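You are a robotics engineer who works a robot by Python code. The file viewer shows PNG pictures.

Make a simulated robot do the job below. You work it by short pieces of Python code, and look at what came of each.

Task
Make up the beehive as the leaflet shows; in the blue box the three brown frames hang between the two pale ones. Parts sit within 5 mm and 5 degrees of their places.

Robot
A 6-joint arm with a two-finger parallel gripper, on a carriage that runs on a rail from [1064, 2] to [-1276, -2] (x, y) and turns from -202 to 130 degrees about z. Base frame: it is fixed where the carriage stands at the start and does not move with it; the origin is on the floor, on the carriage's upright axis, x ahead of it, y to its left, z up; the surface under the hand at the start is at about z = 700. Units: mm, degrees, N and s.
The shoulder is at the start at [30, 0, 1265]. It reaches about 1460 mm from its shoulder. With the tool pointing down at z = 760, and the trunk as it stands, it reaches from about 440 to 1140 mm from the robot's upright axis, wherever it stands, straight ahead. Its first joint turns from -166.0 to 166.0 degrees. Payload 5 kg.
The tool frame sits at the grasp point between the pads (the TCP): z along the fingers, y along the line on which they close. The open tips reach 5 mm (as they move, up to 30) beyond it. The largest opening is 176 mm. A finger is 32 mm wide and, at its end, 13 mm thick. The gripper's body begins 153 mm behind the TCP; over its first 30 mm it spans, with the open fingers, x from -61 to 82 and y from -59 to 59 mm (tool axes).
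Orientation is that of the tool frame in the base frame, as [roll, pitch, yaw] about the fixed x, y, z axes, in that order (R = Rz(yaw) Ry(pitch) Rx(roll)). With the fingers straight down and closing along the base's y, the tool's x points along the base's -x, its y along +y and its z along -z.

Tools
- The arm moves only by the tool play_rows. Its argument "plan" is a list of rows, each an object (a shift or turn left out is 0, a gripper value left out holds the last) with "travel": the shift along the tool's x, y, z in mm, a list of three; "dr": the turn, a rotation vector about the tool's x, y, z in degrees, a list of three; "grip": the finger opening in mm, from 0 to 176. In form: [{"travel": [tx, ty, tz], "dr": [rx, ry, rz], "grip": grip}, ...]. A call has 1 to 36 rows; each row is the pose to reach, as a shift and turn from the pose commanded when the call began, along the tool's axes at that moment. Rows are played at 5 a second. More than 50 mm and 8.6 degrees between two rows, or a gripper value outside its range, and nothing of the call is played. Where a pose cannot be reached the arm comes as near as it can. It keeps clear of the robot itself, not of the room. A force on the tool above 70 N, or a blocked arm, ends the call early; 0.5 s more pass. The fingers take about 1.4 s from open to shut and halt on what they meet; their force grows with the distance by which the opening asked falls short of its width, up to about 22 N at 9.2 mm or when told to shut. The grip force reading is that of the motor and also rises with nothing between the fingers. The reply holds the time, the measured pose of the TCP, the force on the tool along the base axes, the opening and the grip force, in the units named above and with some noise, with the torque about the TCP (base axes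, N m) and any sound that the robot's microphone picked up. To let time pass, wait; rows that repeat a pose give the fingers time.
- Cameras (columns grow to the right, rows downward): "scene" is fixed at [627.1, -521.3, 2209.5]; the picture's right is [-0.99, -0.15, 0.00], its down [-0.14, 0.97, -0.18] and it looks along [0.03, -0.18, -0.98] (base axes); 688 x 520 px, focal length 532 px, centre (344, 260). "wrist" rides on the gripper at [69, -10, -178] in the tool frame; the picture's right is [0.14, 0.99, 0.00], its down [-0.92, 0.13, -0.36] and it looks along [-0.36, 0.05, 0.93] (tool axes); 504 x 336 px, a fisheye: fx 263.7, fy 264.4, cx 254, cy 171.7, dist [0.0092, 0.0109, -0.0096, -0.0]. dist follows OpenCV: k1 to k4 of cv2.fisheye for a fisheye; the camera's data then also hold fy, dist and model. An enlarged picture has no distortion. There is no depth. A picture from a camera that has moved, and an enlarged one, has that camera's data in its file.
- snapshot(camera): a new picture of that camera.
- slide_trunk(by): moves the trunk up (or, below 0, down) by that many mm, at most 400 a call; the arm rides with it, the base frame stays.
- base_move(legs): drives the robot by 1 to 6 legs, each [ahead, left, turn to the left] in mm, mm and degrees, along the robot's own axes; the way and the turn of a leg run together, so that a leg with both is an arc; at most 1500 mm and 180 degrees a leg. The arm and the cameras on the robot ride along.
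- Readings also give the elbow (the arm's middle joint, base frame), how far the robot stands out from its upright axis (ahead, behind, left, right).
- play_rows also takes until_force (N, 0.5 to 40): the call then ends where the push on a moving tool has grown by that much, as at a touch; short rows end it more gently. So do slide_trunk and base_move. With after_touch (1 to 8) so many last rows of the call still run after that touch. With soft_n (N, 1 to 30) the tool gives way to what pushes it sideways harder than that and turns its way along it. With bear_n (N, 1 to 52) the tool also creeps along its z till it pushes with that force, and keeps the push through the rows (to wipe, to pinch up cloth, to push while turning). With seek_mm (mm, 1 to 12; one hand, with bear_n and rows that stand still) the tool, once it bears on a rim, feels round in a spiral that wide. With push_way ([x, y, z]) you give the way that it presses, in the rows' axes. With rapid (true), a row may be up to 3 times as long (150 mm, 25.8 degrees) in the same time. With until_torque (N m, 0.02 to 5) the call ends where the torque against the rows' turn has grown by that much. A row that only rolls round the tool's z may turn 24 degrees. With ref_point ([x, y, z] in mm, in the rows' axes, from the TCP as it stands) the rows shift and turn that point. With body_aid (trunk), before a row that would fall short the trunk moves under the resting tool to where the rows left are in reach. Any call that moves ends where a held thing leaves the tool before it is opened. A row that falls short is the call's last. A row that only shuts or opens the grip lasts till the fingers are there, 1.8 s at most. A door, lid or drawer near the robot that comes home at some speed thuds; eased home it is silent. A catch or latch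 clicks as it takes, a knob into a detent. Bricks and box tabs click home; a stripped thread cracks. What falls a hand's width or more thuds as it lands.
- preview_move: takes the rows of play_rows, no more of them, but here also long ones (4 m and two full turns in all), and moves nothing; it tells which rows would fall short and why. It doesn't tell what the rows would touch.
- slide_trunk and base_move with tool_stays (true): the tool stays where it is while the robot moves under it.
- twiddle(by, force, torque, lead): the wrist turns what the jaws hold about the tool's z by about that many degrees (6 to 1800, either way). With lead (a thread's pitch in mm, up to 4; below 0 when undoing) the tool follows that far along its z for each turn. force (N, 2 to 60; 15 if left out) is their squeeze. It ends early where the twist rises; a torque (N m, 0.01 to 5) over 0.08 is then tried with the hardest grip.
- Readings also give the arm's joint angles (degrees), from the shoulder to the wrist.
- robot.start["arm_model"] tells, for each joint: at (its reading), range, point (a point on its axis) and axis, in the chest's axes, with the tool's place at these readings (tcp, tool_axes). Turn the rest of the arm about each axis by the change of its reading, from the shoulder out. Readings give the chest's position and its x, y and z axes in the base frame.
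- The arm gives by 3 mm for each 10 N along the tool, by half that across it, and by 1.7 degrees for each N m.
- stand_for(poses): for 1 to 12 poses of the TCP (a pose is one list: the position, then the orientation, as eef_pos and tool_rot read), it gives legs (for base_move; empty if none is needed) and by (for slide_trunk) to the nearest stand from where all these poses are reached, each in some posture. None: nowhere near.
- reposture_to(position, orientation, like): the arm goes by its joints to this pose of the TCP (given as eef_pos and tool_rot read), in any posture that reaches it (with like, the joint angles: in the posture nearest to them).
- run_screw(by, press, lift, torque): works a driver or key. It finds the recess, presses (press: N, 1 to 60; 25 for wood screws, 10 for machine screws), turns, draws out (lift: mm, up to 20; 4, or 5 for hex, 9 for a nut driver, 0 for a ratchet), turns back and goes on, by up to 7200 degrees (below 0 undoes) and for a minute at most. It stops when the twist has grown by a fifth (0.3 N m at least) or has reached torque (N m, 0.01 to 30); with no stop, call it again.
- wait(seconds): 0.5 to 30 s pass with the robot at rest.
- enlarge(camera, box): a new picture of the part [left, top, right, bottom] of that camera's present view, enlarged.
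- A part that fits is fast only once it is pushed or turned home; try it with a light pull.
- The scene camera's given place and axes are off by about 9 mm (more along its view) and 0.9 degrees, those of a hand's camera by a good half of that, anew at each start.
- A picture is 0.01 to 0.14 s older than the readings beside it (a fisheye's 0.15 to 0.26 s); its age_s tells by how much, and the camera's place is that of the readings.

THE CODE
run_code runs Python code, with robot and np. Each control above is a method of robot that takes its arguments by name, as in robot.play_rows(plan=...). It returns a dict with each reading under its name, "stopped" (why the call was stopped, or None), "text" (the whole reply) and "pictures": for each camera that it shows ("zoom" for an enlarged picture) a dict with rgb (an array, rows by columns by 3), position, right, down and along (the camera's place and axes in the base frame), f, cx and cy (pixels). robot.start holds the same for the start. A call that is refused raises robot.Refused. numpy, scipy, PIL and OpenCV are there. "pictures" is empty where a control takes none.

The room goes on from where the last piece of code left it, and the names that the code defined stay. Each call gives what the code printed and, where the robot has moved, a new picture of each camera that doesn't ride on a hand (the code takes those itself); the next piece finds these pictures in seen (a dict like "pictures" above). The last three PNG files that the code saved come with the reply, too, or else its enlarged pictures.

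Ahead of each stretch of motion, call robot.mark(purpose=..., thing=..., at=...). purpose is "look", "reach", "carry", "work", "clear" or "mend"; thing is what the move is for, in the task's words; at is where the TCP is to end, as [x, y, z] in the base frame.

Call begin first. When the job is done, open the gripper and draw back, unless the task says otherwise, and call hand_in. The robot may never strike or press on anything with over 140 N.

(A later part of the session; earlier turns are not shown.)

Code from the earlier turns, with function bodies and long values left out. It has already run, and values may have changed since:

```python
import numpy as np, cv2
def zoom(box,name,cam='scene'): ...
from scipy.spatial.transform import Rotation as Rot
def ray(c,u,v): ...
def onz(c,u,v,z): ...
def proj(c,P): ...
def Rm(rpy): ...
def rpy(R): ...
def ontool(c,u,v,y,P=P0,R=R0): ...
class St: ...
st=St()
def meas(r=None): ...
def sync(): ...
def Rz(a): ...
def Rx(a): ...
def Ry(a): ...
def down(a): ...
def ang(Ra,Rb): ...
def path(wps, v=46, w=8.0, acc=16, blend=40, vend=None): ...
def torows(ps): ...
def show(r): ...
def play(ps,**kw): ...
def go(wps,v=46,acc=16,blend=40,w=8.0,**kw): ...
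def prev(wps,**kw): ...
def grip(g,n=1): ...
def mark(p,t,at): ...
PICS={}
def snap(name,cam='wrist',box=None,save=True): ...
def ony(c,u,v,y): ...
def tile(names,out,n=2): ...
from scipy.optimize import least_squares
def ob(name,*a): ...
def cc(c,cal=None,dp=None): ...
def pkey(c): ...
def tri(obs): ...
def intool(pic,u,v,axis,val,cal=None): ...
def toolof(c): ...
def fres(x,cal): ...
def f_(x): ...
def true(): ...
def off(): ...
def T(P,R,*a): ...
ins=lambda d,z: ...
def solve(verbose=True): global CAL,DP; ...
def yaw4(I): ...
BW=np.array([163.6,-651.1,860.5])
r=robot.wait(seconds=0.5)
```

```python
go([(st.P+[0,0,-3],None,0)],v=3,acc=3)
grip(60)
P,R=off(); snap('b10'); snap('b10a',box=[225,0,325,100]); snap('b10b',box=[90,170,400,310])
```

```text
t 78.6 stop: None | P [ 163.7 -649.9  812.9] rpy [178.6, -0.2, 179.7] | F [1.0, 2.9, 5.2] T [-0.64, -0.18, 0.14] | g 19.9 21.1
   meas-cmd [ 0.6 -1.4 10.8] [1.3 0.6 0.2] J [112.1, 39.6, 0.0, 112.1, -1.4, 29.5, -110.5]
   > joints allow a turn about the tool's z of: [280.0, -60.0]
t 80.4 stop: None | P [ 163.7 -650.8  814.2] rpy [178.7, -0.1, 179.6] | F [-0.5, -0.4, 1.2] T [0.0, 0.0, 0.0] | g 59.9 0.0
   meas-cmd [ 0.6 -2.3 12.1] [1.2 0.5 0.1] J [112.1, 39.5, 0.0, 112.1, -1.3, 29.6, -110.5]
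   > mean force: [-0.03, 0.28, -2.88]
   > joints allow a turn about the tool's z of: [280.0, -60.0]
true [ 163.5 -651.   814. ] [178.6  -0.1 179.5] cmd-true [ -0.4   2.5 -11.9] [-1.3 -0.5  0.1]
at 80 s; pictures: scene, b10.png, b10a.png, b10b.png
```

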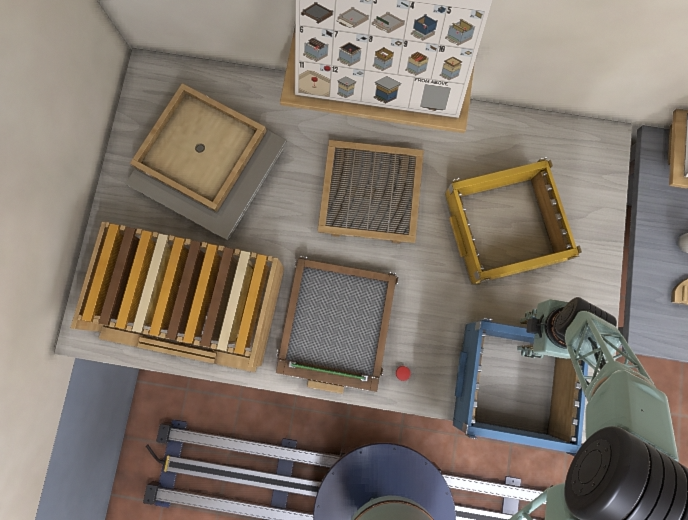

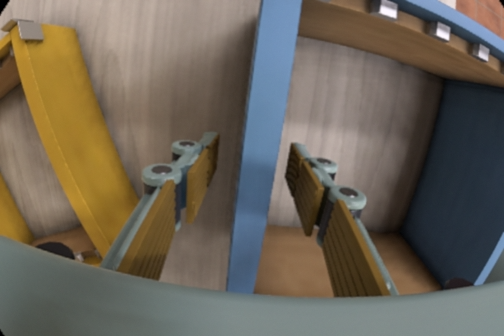

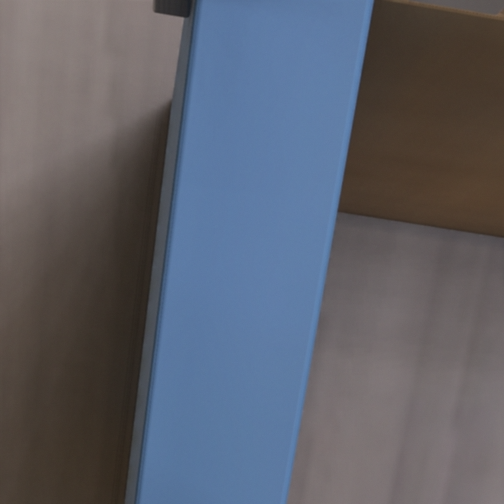

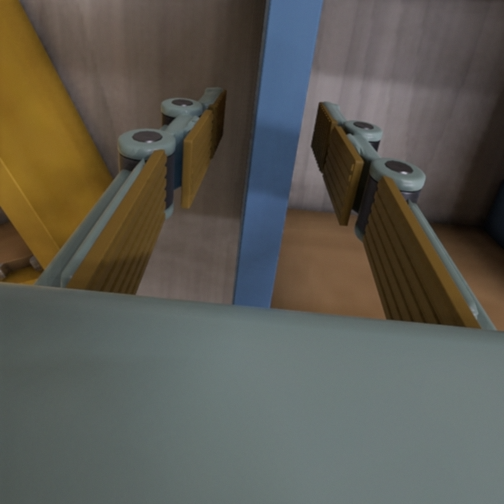

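```python
def resync():
    st.P,st.R=true(); st.oP=np.zeros(3); st.oR=np.eye(3)
resync()
c=cc('b10a'); print(onz(c,197,0,860.5),onz(c,373,0,860.5),onz(c,137,500,860.5),onz(c,287,500,860.5))
c=cc('b10b'); print(onz(c,238,300,860.5),onz(c,271,305,860.5))
print('prox R inner face',[intool('b10b',*q,0,15) for q in [(380,187),(420,255),(455,322)]])
print('prox L inner face',[intool('b10b',*q,0,15) for q in [(166,152),(82,288)]])
print('mid R top',intool('b10b',357,175,0,15.5),'mid L top',intool('b10b',191,140,0,15.5))
print('29.6: ',[intool('r1b',*q,0,15) for q in [(266,295),(105,504)]])
snap('b10c',box=[315,185,405,300]); snap('b10d',box=[100,170,200,290])
```

```text
[  53.  -660.3  860.5] [  50.4 -640.4  860.5] [ 108.4 -660.7  860.5] [ 106.  -640.8  860.5]
[ 243.3 -659.7  860.5] [ 245.2 -641.5  860.5]
prox R inner face [array([ 15. ,  37.3, -80.7]), array([  15. ,   36.8, -116. ]), array([  15. ,   35.6, -136. ])]
prox L inner face [array([ 15. , -40. , -72.9]), array([  15. ,  -37.6, -136.6])]
mid R top [ 15.5  30.4 -74.2] mid L top [ 15.5 -33.7 -60.1]
29.6:  [array([ 15. , -27. , -73.1]), array([  15. ,  -31.6, -112.9])]
at 80 s; pictures: b10c.png, b10d.png
```

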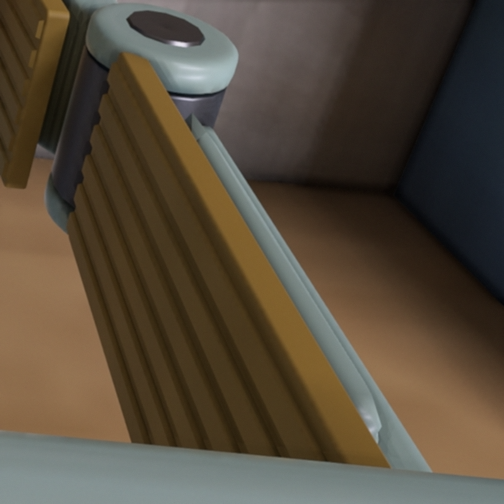

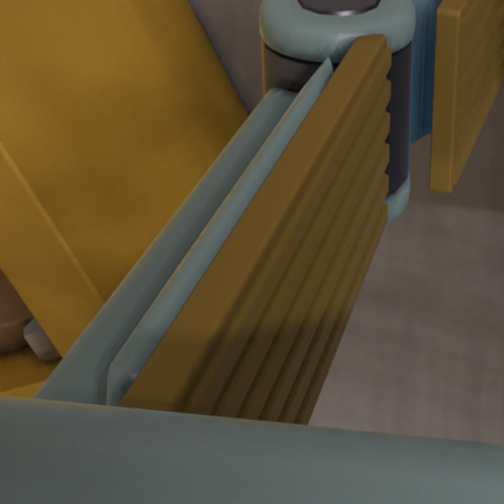

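```python
Rb=Rx(12)@down(0); Gb=np.array([163.6,-647.7,743.5])
prev([(Gb,Rb,56)])
mark('mend','blue box, deep grip on its back wall',Gb)
go([(Gb,Rb,54)],v=5,until_force=6)
off()
if not st.r['stopped']:
    grip(0); Pg,Rg=off()
snap('b11'); snap('b11s','scene',[435,290,615,470])
```

```text
every row is in reach
t 84.3 stop: stopped in row 15: the force on the tool changed by as much as was asked; the commanded pose now lies on the row's line, as far along as the tool got | P [ 163.6 -649.1  735.3] rpy [169.2, 0.0, -179.4] | F [0.4, -0.6, 1.4] T [0.0, 0.02, -0.02] | g 54.7 0.0
   meas-cmd [  0.1   1.9 -78.7] [ 9.4 -0.1  1.1] J [110.5, 48.2, 0.0, 105.9, -6.5, 36.1, -105.4]
   > joints allow a turn about the tool's z of: [270.0, -60.0]
   > stopped in row 15: the force on the tool changed by as much as was asked; the commanded pose now lies on the row's line, as far along as the tool got
true [ 163.  -649.7  736.1] [ 169.3    0.  -179.6] cmd-true [ 0.6  0.6 -0.8] [0.1 0.  0.1]
at 84 s; pictures: scene, b11.png, b11s.png
```

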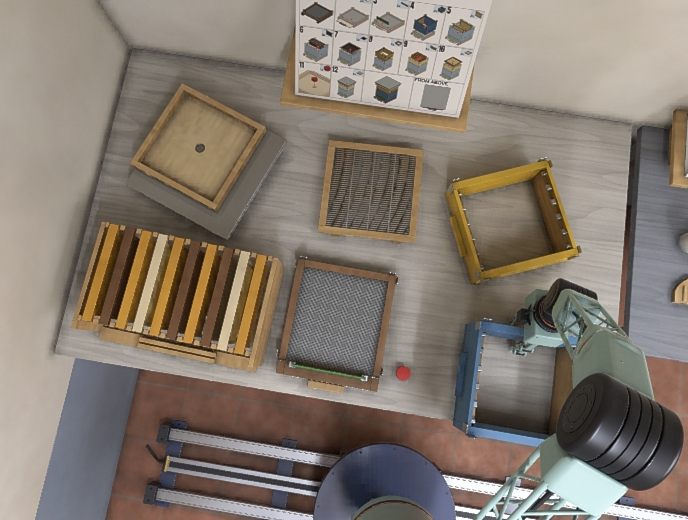

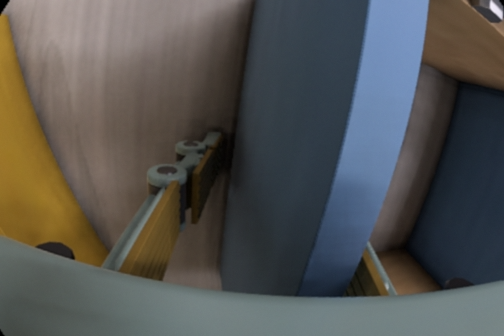

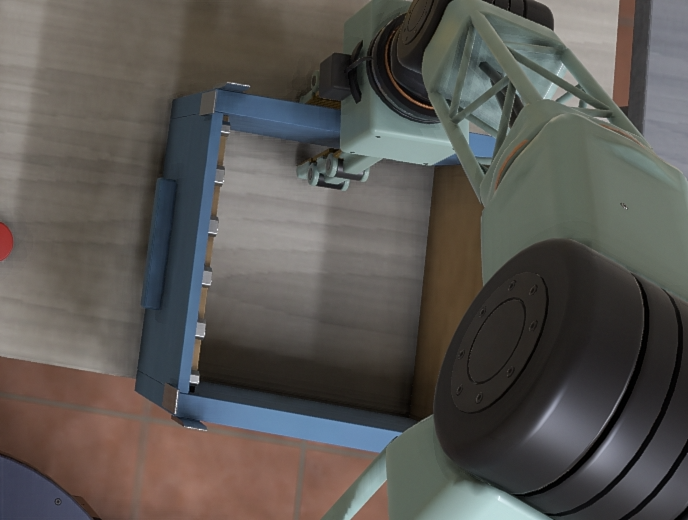

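```python
go([T([163.6,-647.7,742],Rb,54)],v=4)
grip(0); Pg,Rg=off()
snap('b11')
mark('carry','blue box',[661,-749,792])
go([(st.P+[0,0,16],Rx(2.5)@st.R,0)],v=3,acc=3)
off(); snap('b12'); snap('b12s','scene',[435,290,615,470])
```

```text
t 85.3 stop: None | P [ 165.2 -646.9  741.1] rpy [168.0, -0.2, -180.0] | F [-0.2, -0.3, -0.6] T [0.03, -0.02, 0.02] | g 54.8 0.1
   meas-cmd [ 1.   0.2 -0.1] [-0.1  0.2 -0.1] J [110.3, 48.0, 0.0, 105.4, -7.0, 38.0, -104.3]
   > joints allow a turn about the tool's z of: [270.0, -60.0]
t 86.5 stop: None | P [ 164.1 -647.4  740.9] rpy [170.4, -0.1, 179.7] | F [0.8, -2.3, -0.5] T [-1.33, 0.55, -0.05] | g 33.7 15.9
   meas-cmd [-0.1 -0.3 -0.3] [-2.5  0.1 -0.5] J [110.8, 47.4, 0.0, 106.9, -5.8, 34.8, -105.4]
   > mean force: [0.69, -1.83, -0.15]
   > joints allow a turn about the tool's z of: [270.0, -60.0]
true [ 164.8 -647.1  741. ] [170.4  -0.1 179.7] cmd-true [-0.5 -0.   0.3] [ 2.6 -0.   0.4]
t 88.5 stop: None | P [ 164.1 -646.7  757.3] rpy [166.2, 0.3, 179.9] | F [-0.5, -0.8, -14.4] T [-1.49, -0.1, 0.07] | g 36.1 16.8
   meas-cmd [-0.1  0.4  0.1] [-0.8 -0.3 -0.2] J [110.3, 47.4, 0.0, 103.8, -6.7, 42.0, -104.8]
   > joints allow a turn about the tool's z of: [270.0, -60.0]
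true [ 163.4 -647.   758.9] [166.2   0.3 179.9] cmd-true [ 0.8 -0.  -1.6] [0.8 0.3 0.2]
at 88 s; pictures: scene, b11.png, b12.png, b12s.png
```

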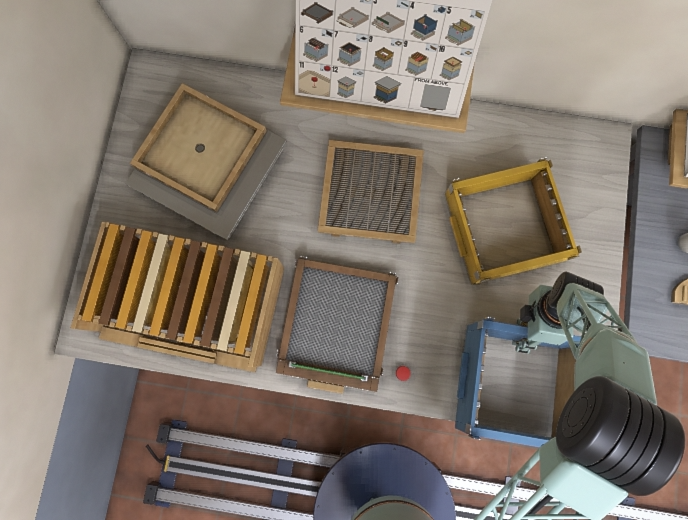

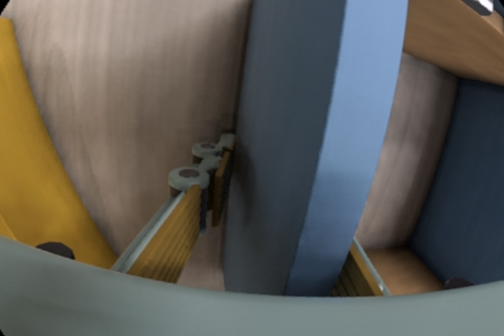

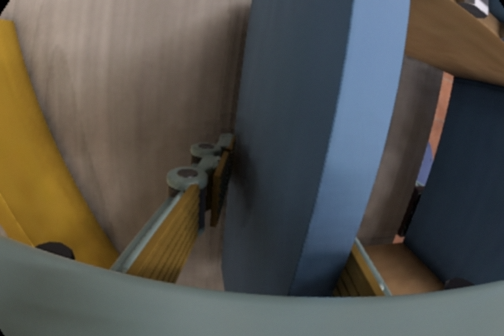

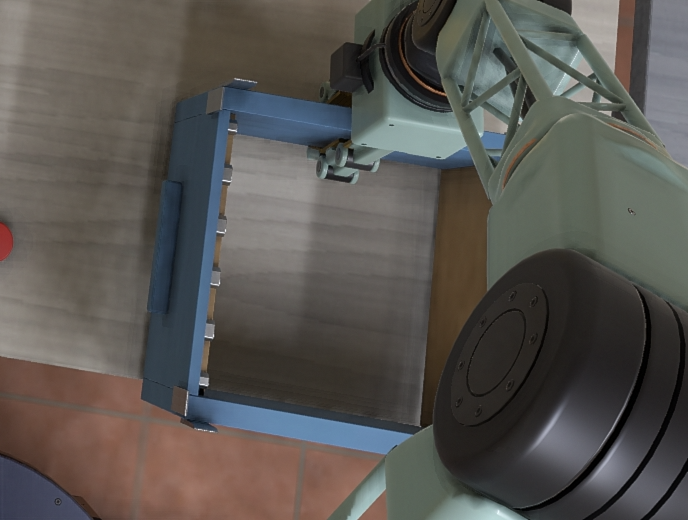

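```python
snap('b12a',box=[425,45,485,105],save=False); snap('b12b',box=[375,213,435,273],save=False); snap('b12c',box=[444,0,504,60],save=False); snap('b12d',box=[215,0,415,300],save=False)
tile(['b12a','b12b','b12c','b12d'],'a.png')
snap('b12e','scene',[458,310,518,355],save=False); snap('b12f','scene',[448,402,508,447],save=False)
tile(['b12e','b12f'],'b.png')
```

```text
at 88 s; pictures: a.png, b.png
```

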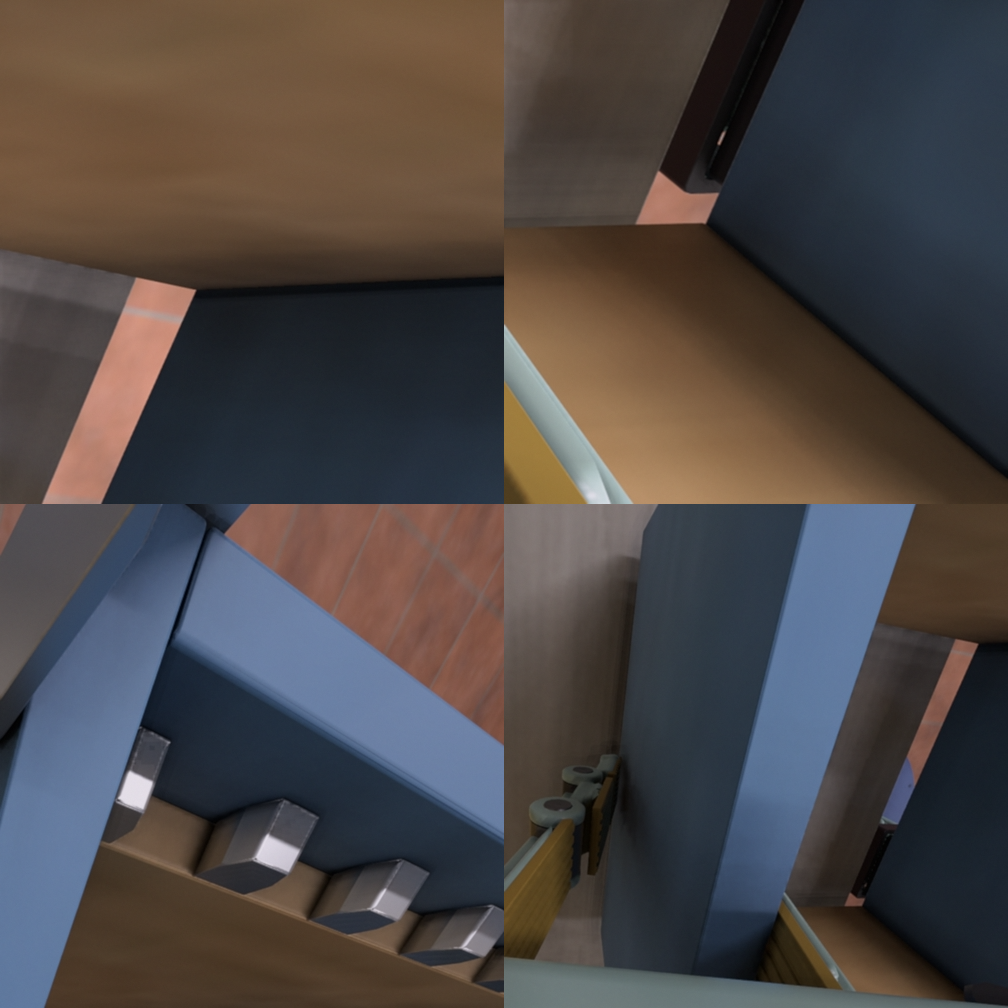

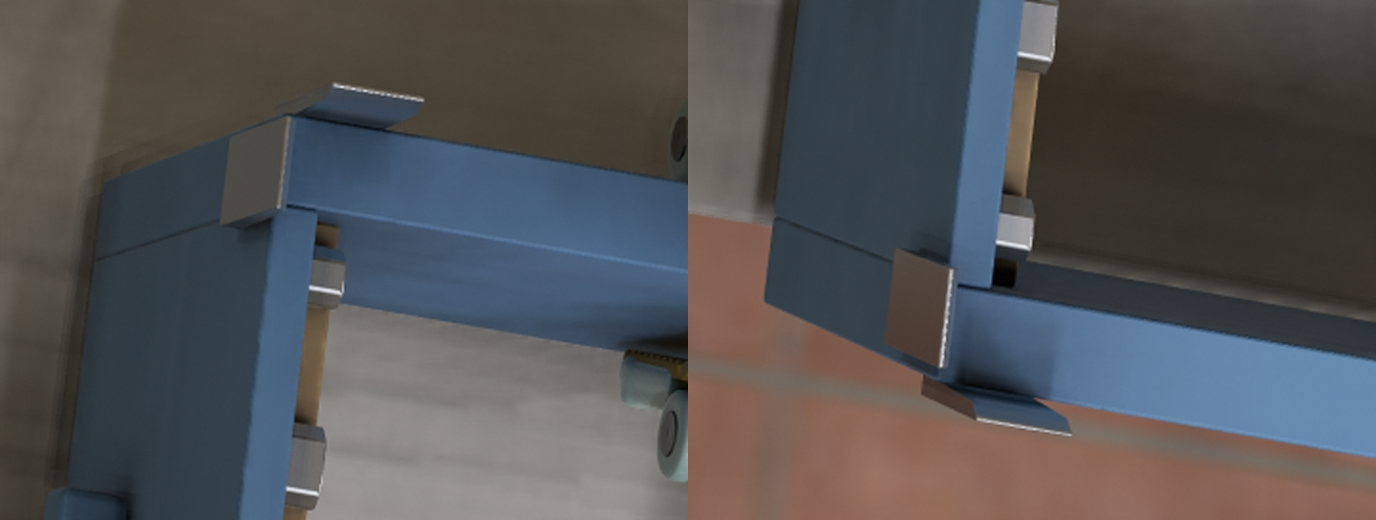

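```python
def fitpose(obs,P,R=np.eye(3),lines=(),fix=None,quiet=False):
    # obs: (pic,u,v,model point); lines: (pic,u,v,A,B): pixel lies on model line A-B
    cams={o[0]:cc(o[0]) for o in list(obs)+list(lines)}
    def res(x):
        Rr=Rot.from_rotvec(x[3:],degrees=True).as_matrix()@R; out=[]
        for p,u,v,X in obs:
            c=cams[p]; Xw=x[:3]+Rr@np.array(X,float); d=ray(c,u,v); e=Xw-c['position']; out+=list(e-d*(e@d))
        for p,u,v,A,B in lines:
            c=cams[p]; A=x[:3]+Rr@np.array(A,float); B=x[:3]+Rr@np.array(B,float); d=ray(c,u,v); n=np.cross(d,B-A); n/=np.linalg.norm(n); out.append((A-c['position'])@n)
        if fix: out+=[(x[i]-v)*10 for i,v in fix.items()]
        return np.array(out)
    s=least_squares(res,np.concatenate([P,[0,0,0]]),loss='soft_l1',f_scale=1.0)
    Rr=Rot.from_rotvec(s.x[3:],degrees=True).as_matrix()@R
    if not quiet: print('fit',s.x[:3],np.round(rpy(Rr),2),'res',np.round([np.linalg.norm(s.fun[3*i:3*i+3]) for i in range(len(obs))],1),np.round(s.fun[3*len(obs):],1))
    return s.x[:3],Rr
Pb_,Rb_=fitpose([('b12e',317,211,(130.5,-120,160)),('b12f',304,287,(130.5,120,160)),('b12e',105,183,(140,-140,0)),('b12f',76,299,(140,140,0)),('b12a',196,290,(-120,120,0)),('b12b',203,223,(120,120,0)),('b12c',174,134,(-130.5,-120,160)),('b12d',140,28,(-140,-140,0))],np.array([163,-520,715.]))
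P,R=toolof(PICS['b12a']); hP,hR=R.T@(Pb_-P),R.T@Rb_; print(hP,rpy(hR))
def toolfor(Po,Ro):
    R=Ro@hR.T; return np.array(Po,float)-R@hP,R
HC=np.array([662.9,-621.9,748.]); HY=-0.9
print(toolfor(HC,Rz(HY))[0],rpy(toolfor(HC,Rz(HY))[1]))
```

```text
fit [ 163.3 -516.6  722.7] [ 2.2 -0.3 -0.3] res [0.3 0.5 0.4 1.7 0.9 1.5 0.7 2. ] []
[  0.4 118.   66.3] [ 168.3    0.1 -179.8]
[ 661.8 -750.9  789. ] [168.3  -0.  179.3]
at 88 s; pictures: none, as the robot has not moved
```

```python
st.oP=np.zeros(3); st.oR=np.eye(3)
a=toolfor([175,-522,800],Rz(0)@Rx(0.5)); b=toolfor(HC+[-25,-3,58],Rz(HY)@Rx(0.3)); c=toolfor(HC+[0,-1,36],Rz(HY))
wp=[(a[0],a[1],0),(b[0],b[1],0),(c[0],c[1],0)]
prev(wp)
mark('carry','blue box',toolfor(HC,Rz(HY))[0])
go(wp,v=28,acc=4,blend=30)
off(); snap('b13'); snap('b13s','scene',[255,235,425,405])
```

```text
every row is in reach
t 94.7 stop: None | P [ 660.5 -753.6  827.2] rpy [168.2, 0.1, 179.1] | F [-0.4, 0.1, -14.0] T [-1.83, 0.01, 0.03] | g 36.6 17.7
   meas-cmd [-1.3 -1.7  2.2] [ 0.1 -0.1 -0.2] J [74.4, 47.1, 0.0, 91.3, 4.2, 52.8, -76.5]
   > joints allow a turn about the tool's z of: [240.0, -90.0]
true [ 660.9 -753.2  826.6] [168.3   0.  179.1] cmd-true [ 0.9  1.3 -1.6] [0.  0.1 0.2]
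at 95 s; pictures: scene, b13.png, b13s.png
```

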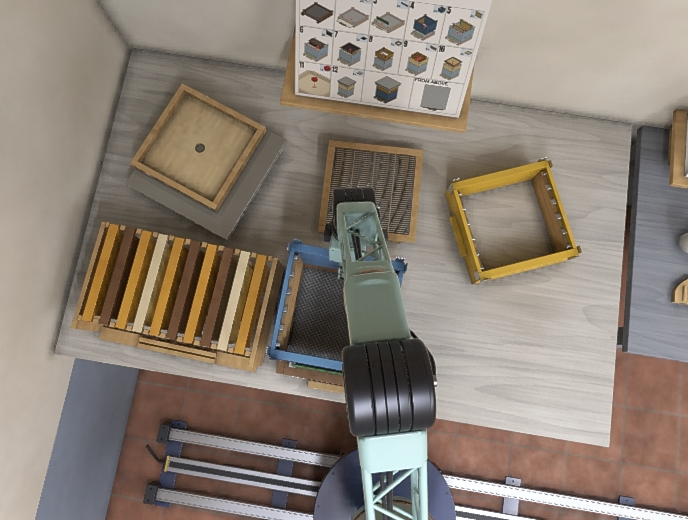

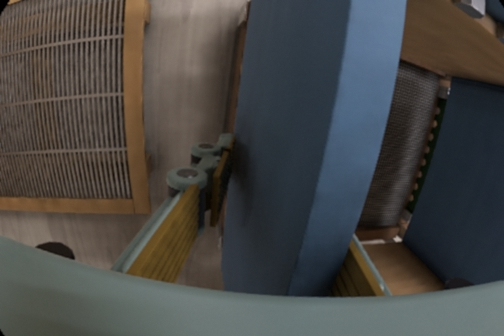

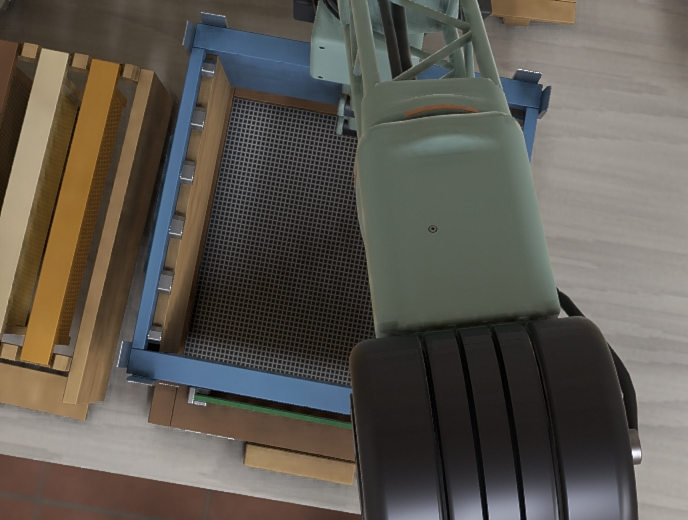

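```python
snap('b13a',box=[425,45,485,105],save=False); snap('b13b',box=[375,213,435,273],save=False); snap('b13c',box=[444,0,504,60],save=False); snap('b13d',box=[215,0,285,70],save=False)
tile(['b13a','b13b','b13c','b13d'],'a.png')
snap('b13e','scene',[275,232,335,277],save=False); snap('b13f','scene',[260,333,320,378],save=False); snap('b13g','scene',[370,245,430,290],save=False)
tile(['b13e','b13f','b13g'],'b.png')
```

```text
at 95 s; pictures: a.png, b.png
```

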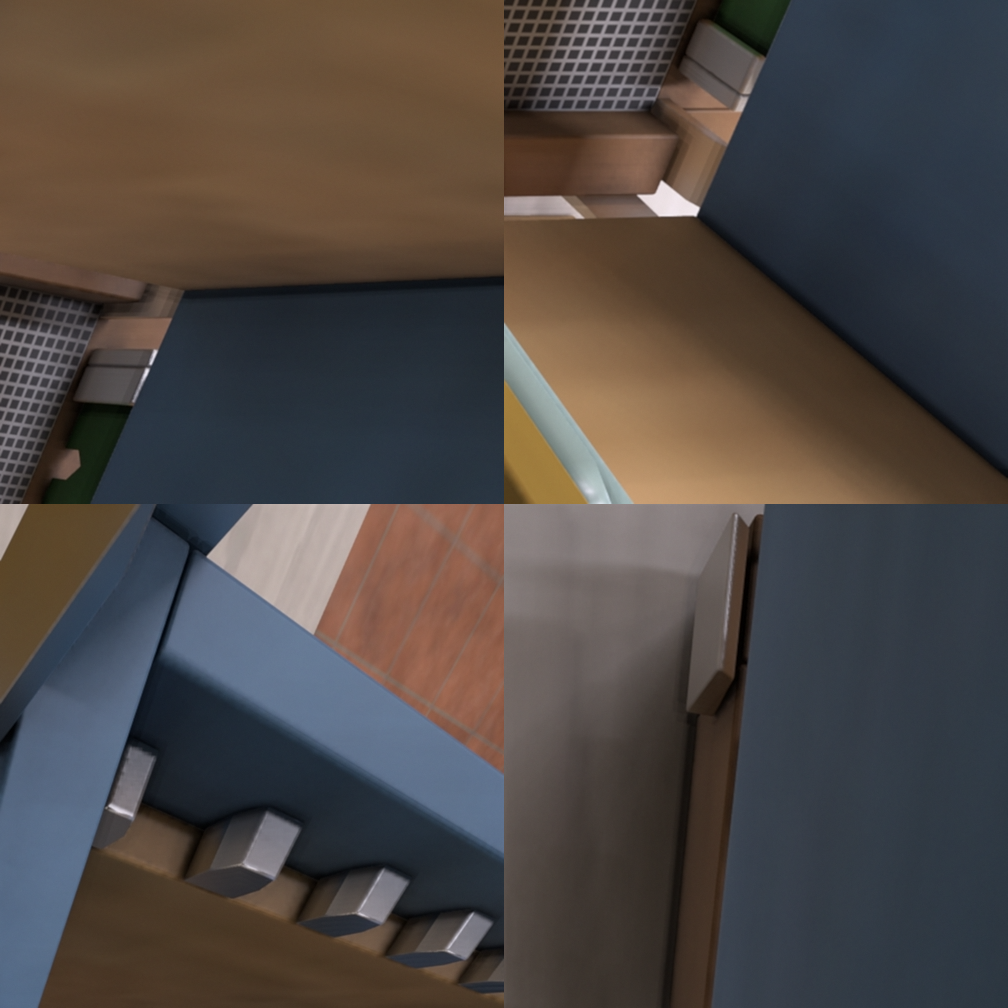

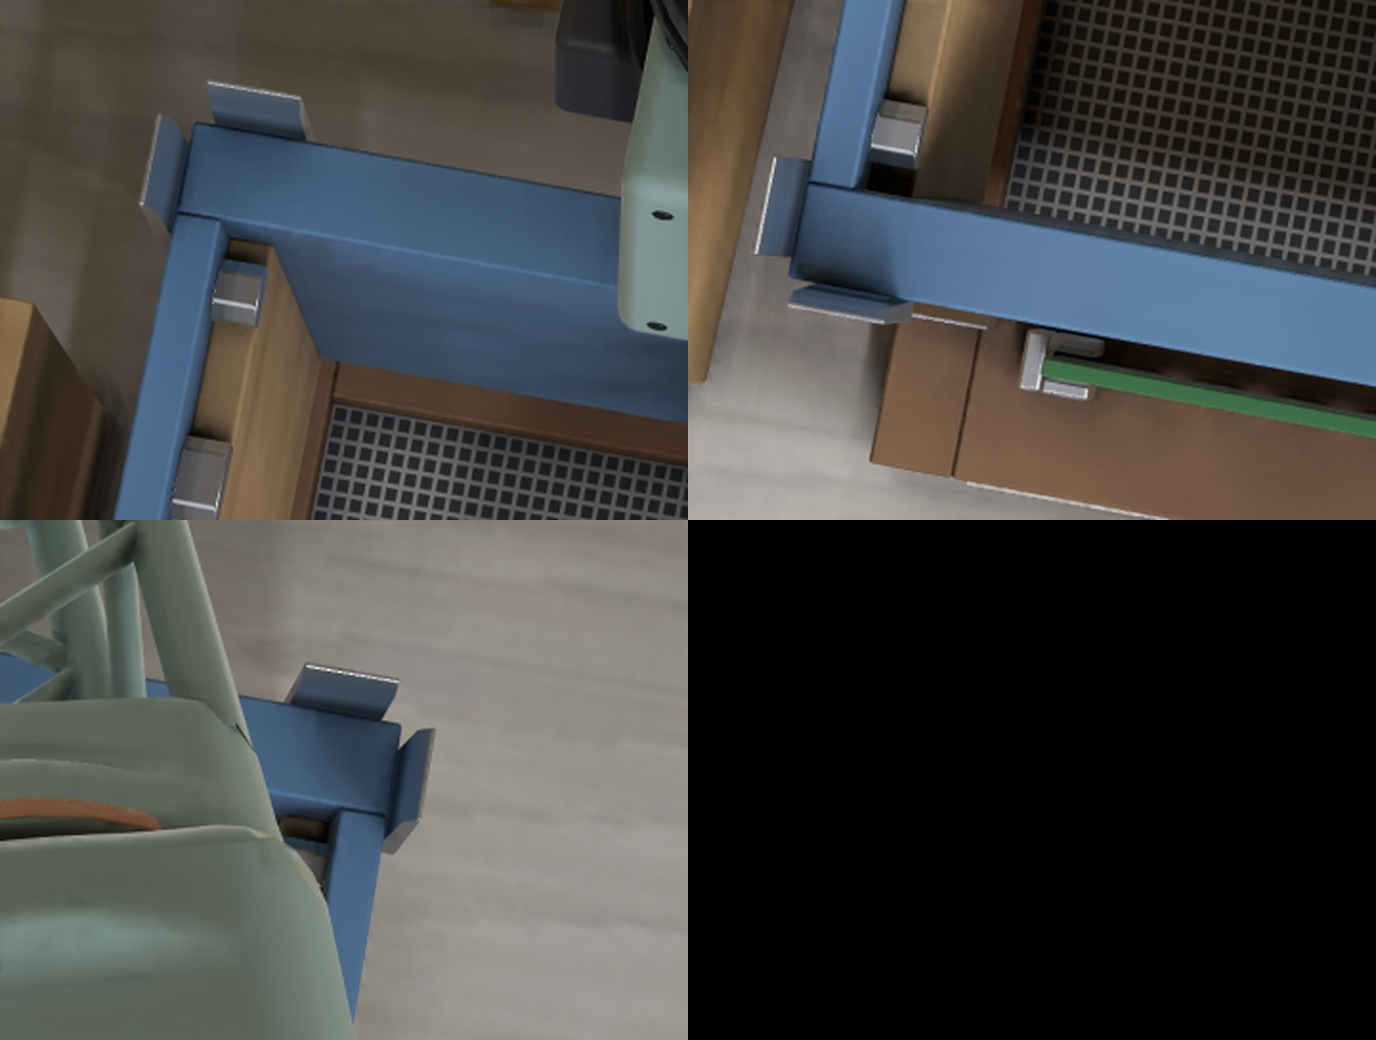

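```python
Pb_,Rb_=fitpose([('b13e',223,221,(130.5,-120,160)),('b13f',167,190,(130.5,120,160)),('b13e',194,122,(140,-140,160)),('b13f',102,276,(140,140,160)),('b13e',321,359,(120,-120,0)),('b13g',402,204,(-140,-140,160)),('b13g',342,290,(-130.5,-120,160)),('b13a',184,290,(-120,120,0)),('b13b',194,215,(120,120,0)),('b13c',157,151,(-130.5,-120,160))],HC+[0,0,36],lines=[('b13d',261,0,(-140,-140,0),(140,-140,0)),('b13d',210,504,(-140,-140,0),(140,-140,0))])
print('floor corner now',onz(cc('b13f'),181,462,736),'before',onz(cc('f3'),90,359,736))
print('floor by wrist',onz(cc('b13b'),149,194,748),onz(cc('b13b'),173,137,748),onz(cc('b13d'),249,12,748))
P,R=toolof(PICS['b13a']); hP,hR=R.T@(Pb_-P),R.T@Rb_; print(hP,rpy(hR))
print(toolfor(HC,Rz(HY))[0],rpy(toolfor(HC,Rz(HY))[1]))
```

```text
fit [ 662.4 -625.   784. ] [-0.1  0.2 -0.9] res [0.6 0.2 0.6 0.7 1.  0.4 0.3 1.2 1.3 0.6] [0.9 1.3]
floor corner now [ 805.9 -443.2  736. ] before [ 805.7 -443.2  736. ]
floor by wrist [ 805.2 -479.1  748. ] [ 786.1 -478.8  748. ] [ 519.8 -757.7  748. ]
[  0.6 116.9  67.6] [ 168.3   -0.3 -179.9]
[ 661.3 -750.1  790.5] [168.3   0.3 179.1]
at 95 s; pictures: none, as the robot has not moved
```

```python
Pb=st.P+[0.5,3.3,0]
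go([(Pb+[0,0,-8],None,0),(Pb+[0,0,-42],None,0)],v=3,blend=3,until_force=10)
P,R=off(); print('box',P+R@hP,rpy(R@hR))
snap('b14'); snap('b14e','scene',[275,232,335,277],save=False); snap('b14f','scene',[260,333,320,378],save=False); snap('b14g','scene',[370,245,430,290],save=False); snap('b14d',box=[215,0,285,70],save=False)
tile(['b14e','b14f','b14g','b14d'],'b.png')
```

```text
t 98.0 stop: stopped in row 14: the force on the tool changed by as much as was asked; the commanded pose now lies on the row's line, as far along as the tool got | P [ 662.  -751.4  797.4] rpy [168.5, -0.1, 179.2] | F [1.0, 0.0, -15.7] T [-1.99, 0.01, -0.03] | g 36.6 17.3
   meas-cmd [  0.2   0.5 -27.6] [-0.2  0.1 -0.1] J [74.3, 48.9, 0.0, 92.1, 4.3, 50.1, -76.5]
   > joints allow a turn about the tool's z of: [240.0, -90.0]
   > stopped in row 14: the force on the tool changed by as much as was asked; the commanded pose now lies on the row's line, as far along as the tool got
true [ 661.7 -751.   797.4] [168.5   0.  179.2] cmd-true [ 0.3 -0.4 -0. ] [-0.   0.1  0.1]
box [ 663.1 -622.9  754.5] [-0.2  0.3 -0.9]
at 98 s; pictures: scene, b14.png, b.png
```

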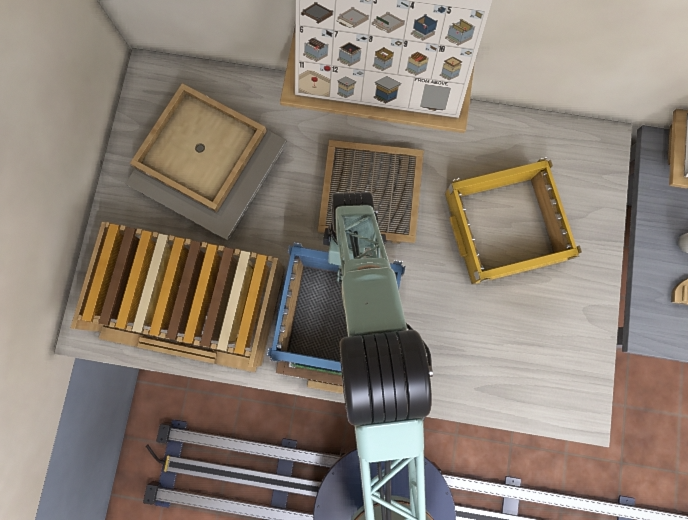

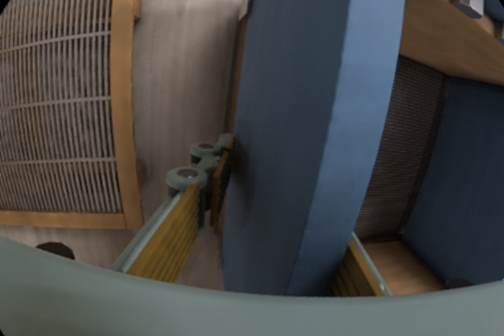

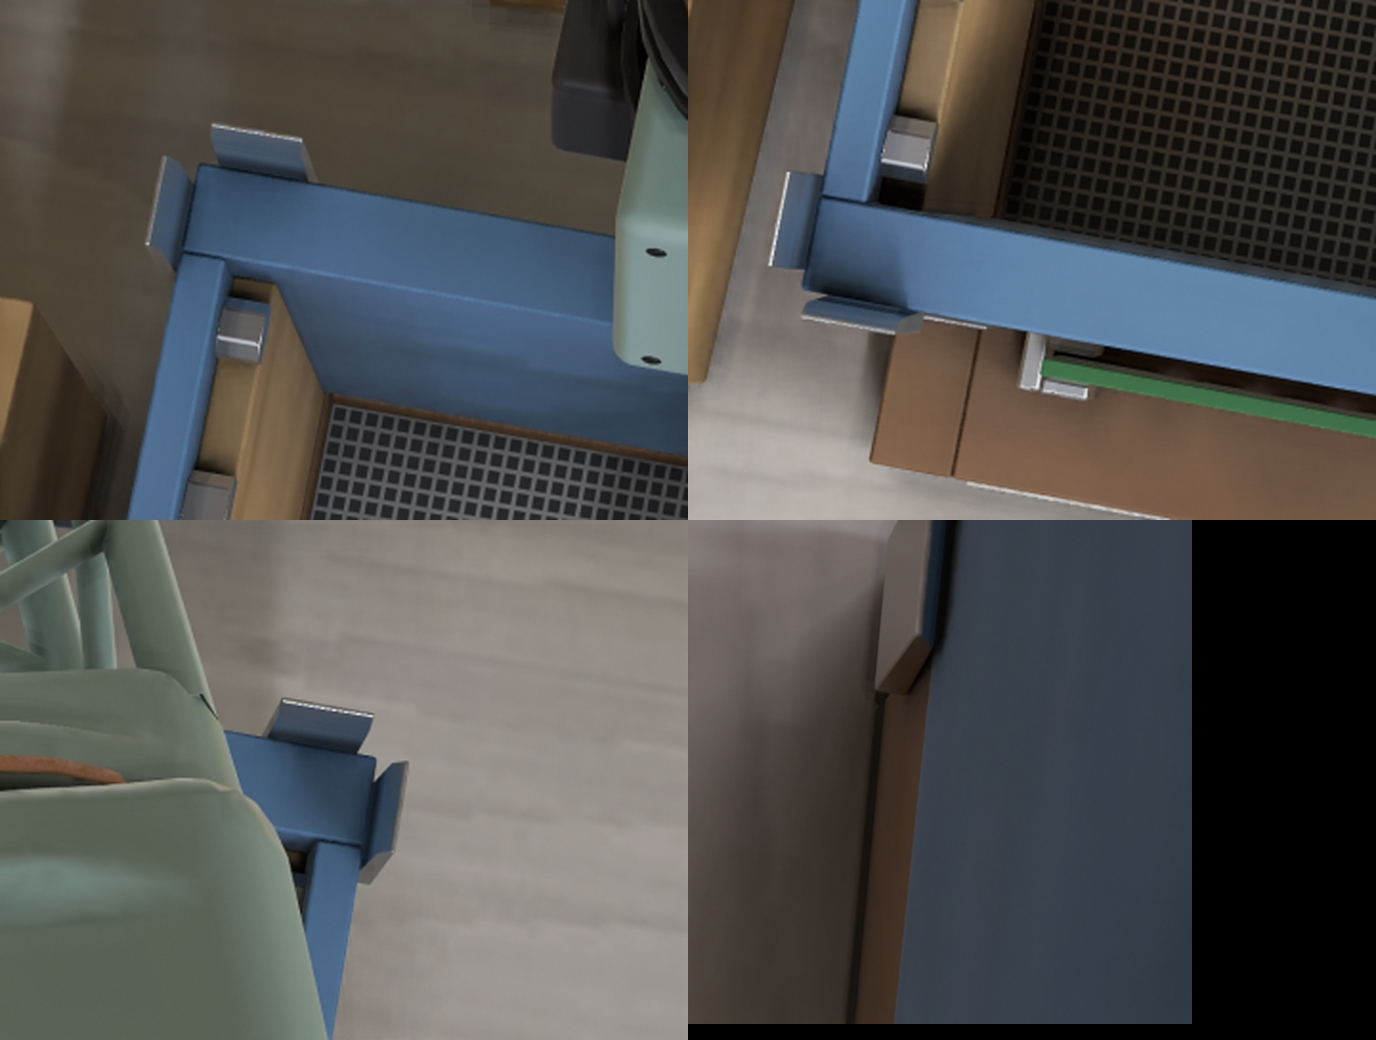

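```python
go([(st.P+[0,0.5,-9.5],Rx(-1.5)@st.R,0)],v=2,acc=3)
off()
mark('clear','blue box',[662,-755,1010])
grip(62)
P,R=off()
snap('b14e','scene',[275,232,335,277],save=False); snap('b14f','scene',[260,333,320,378],save=False); snap('b14g','scene',[370,245,430,290],save=False); snap('b14d',box=[215,0,285,70],save=False)
tile(['b14e','b14f','b14g','b14d'],'b.png')
```

```text
t 99.1 stop: None | P [ 662.1 -751.   797. ] rpy [168.8, 0.1, 179.1] | F [0.1, 2.3, 9.7] T [-1.41, -0.19, 0.06] | g 36.6 16.3
   meas-cmd [ 0.1 -0.1  9.1] [ 1.2 -0.2 -0.1] J [74.2, 48.9, 0.0, 92.2, 4.3, 49.8, -76.5]
   > joints allow a turn about the tool's z of: [240.0, -90.0]
true [ 662.6 -750.8  797. ] [168.7   0.1 179.2] cmd-true [-0.6 -0.1 -9.1] [-1.3  0.2  0. ]
t 101.2 stop: None | P [ 663.6 -751.2  797.2] rpy [168.2, 0.0, 179.2] | F [1.1, 0.6, 1.0] T [-0.01, -0.01, 0.01] | g 61.8 0.0
   meas-cmd [ 1.6 -0.3  9.3] [ 1.8 -0.1  0. ] J [74.3, 49.0, 0.0, 91.7, 4.4, 50.7, -76.5]
   > mean force: [0.19, 0.54, -2.76]
   > joints allow a turn about the tool's z of: [240.0, -90.0]
true [ 662.8 -752.2  797.6] [168.3   0.1 179.2] cmd-true [-0.8  1.3 -9.7] [-1.7  0.2 -0. ]
at 101 s; pictures: scene, b.png
```

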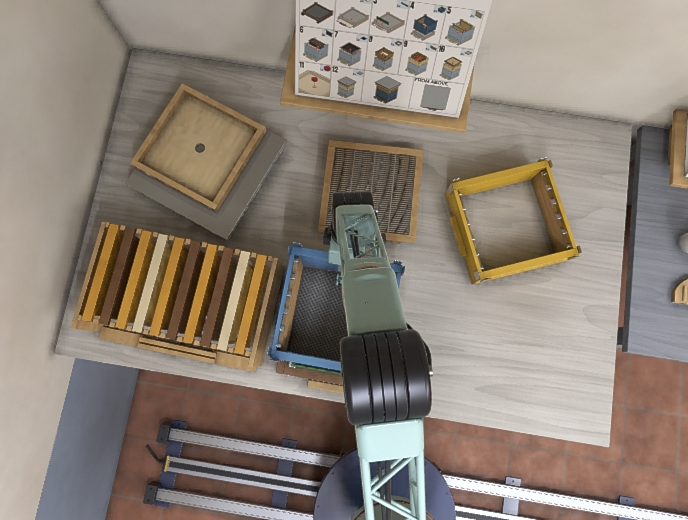

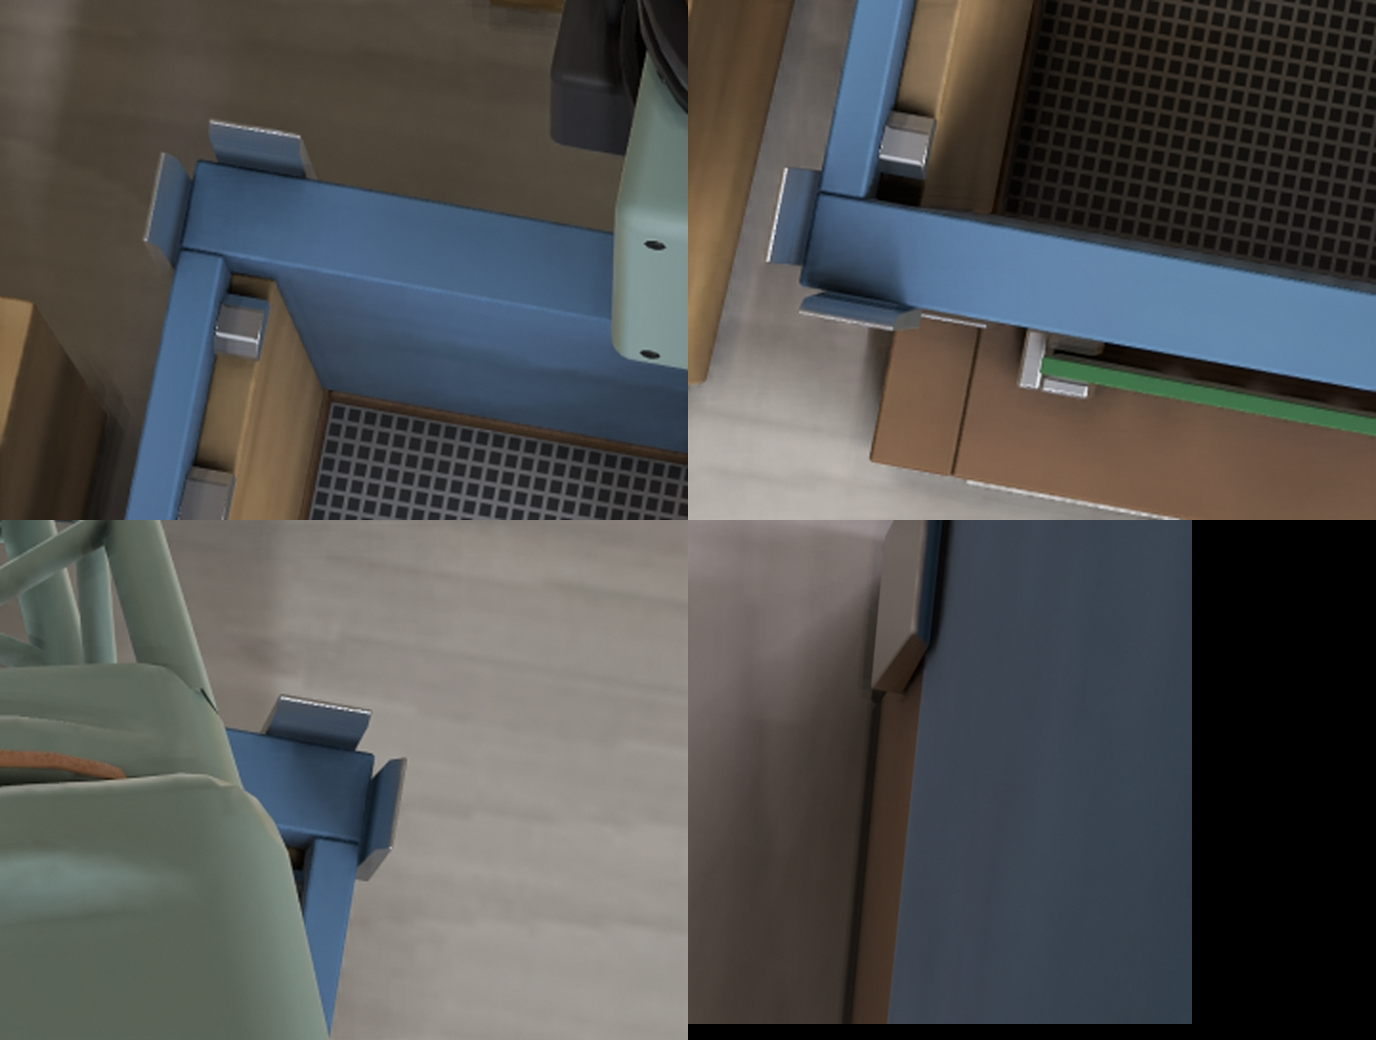

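```python
ZF=863.5
fr_front={1:(('rk1',415,386),('rk1',354,376)),2:(('rk1',303,362),('rk1',243,351)),3:(('rk1',193,339),('rk1',135,329)),4:(('rk1',83,316),('rk1',23,305)),6:(('rk2',579,366),('rk2',517,354)),7:(('rk2',469,341),('rk2',407,329)),8:(('rk2',360,317),('rk2',297,305)),9:(('rk2',250,294),('rk2',188,282)),10:(('rk2',141,270),('rk2',80,260)),5:(('gs',571,266),('gs',508,254))}
fr_back={1:(('rk3',502,168),('rk3',444,158)),2:(('rk3',394,145),('rk3',335,136)),3:(('rk3',287,124),('rk3',229,114)),4:(('rk3',180,101),('rk3',121,91)),5:(('rk3',72,79),('rk3',14,69)),6:(('rk4',615,187),('rk4',556,178)),7:(('rk4',508,164),('rk4',451,154)),8:(('rk4',403,142),('rk4',345,132)),9:(('rk4',298,121),('rk4',239,111)),10:(('rk4',192,100),('rk4',133,89))}
FR={}
for k in range(1,11):
    f=[onz(cc(p),u,v,ZF) for p,u,v in fr_front[k]]; b=[onz(cc(p),u,v,ZF) for p,u,v in fr_back[k]]
    F=np.mean(f,0);B=np.mean(b,0); d=F-B
    FR[k]=((F+B)/2,np.degrees(np.arctan2(-d[0],d[1]))); print(k,FR[k][0],'yaw %.2f len %.1f w %.1f %.1f'%(FR[k][1],np.linalg.norm(d),np.linalg.norm(f[0]-f[1]),np.linalg.norm(b[0]-b[1])))
def Rfr(k): return down(-90+FR[k][1])
st.oP=np.zeros(3); st.oR=np.eye(3)
k=2
wp=[([662,-752,860],Rx(5)@down(-1),60),([662,-753,975],down(-1),50),(FR[k][0]+[-50,-20,120],down(-80),32),(FR[k][0]+[0,0,46],Rfr(k),31)]
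prev(wp)
go(wp[:2],v=36,acc=10,blend=30) if False else None
mark('reach','pale frame',FR[k][0]+[0,0,11])
go(wp,v=42,acc=10,blend=35)
off(); snap('p1'); 
snap('h1','scene',[275,236,335,281],save=False); snap('h2','scene',[365,248,425,293],save=False); snap('h3','scene',[260,333,320,378],save=False); snap('h4','scene',[350,347,410,392],save=False)
tile(['h1','h2','h3','h4'],'b.png')
```

```text
1 [ 886.3 -609.8  863.5] yaw -2.43 len 256.5 w 23.9 23.5
2 [ 930.6 -611.8  863.5] yaw -2.40 len 256.2 w 23.6 23.9
3 [ 974.  -613.4  863.5] yaw -2.32 len 256.3 w 22.9 23.6
4 [1018.1 -615.5  863.5] yaw -2.30 len 256.7 w 23.7 24.0
5 [1018.6 -615.8  863.5] yaw 16.55 len 270.5 w 22.4 23.7
6 [1106.3 -619.2  863.5] yaw -2.19 len 255.9 w 24.7 24.0
7 [1150.3 -621.7  863.5] yaw -2.24 len 255.9 w 24.7 23.4
8 [1194.1 -623.8  863.5] yaw -2.31 len 255.7 w 25.2 23.8
9 [1237.9 -625.4  863.5] yaw -2.39 len 255.5 w 24.8 24.3
10 [1281.7 -627.2  863.5] yaw -2.32 len 255.4 w 24.3 24.4
every row is in reach
t 105.7 stop: None | P [ 931.5 -610.5  907.8] rpy [-179.9, 0.0, 87.3] | F [0.4, 0.6, 0.6] T [0.03, 0.07, -0.02] | g 31.3 0.1
   meas-cmd [ 0.9  1.3 -1.7] [ 0.   0.1 -0.3] J [50.7, 37.9, 0.0, 98.6, -0.1, 43.6, 42.0]
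   > joints allow a turn about the tool's z of: [130.0, -210.0]
true [ 931.6 -611.   907.2] [-179.9   -0.    87.3] cmd-true [-1.  -0.8  2.3] [-0.  -0.1  0.3]
at 106 s; pictures: scene, p1.png, b.png
```

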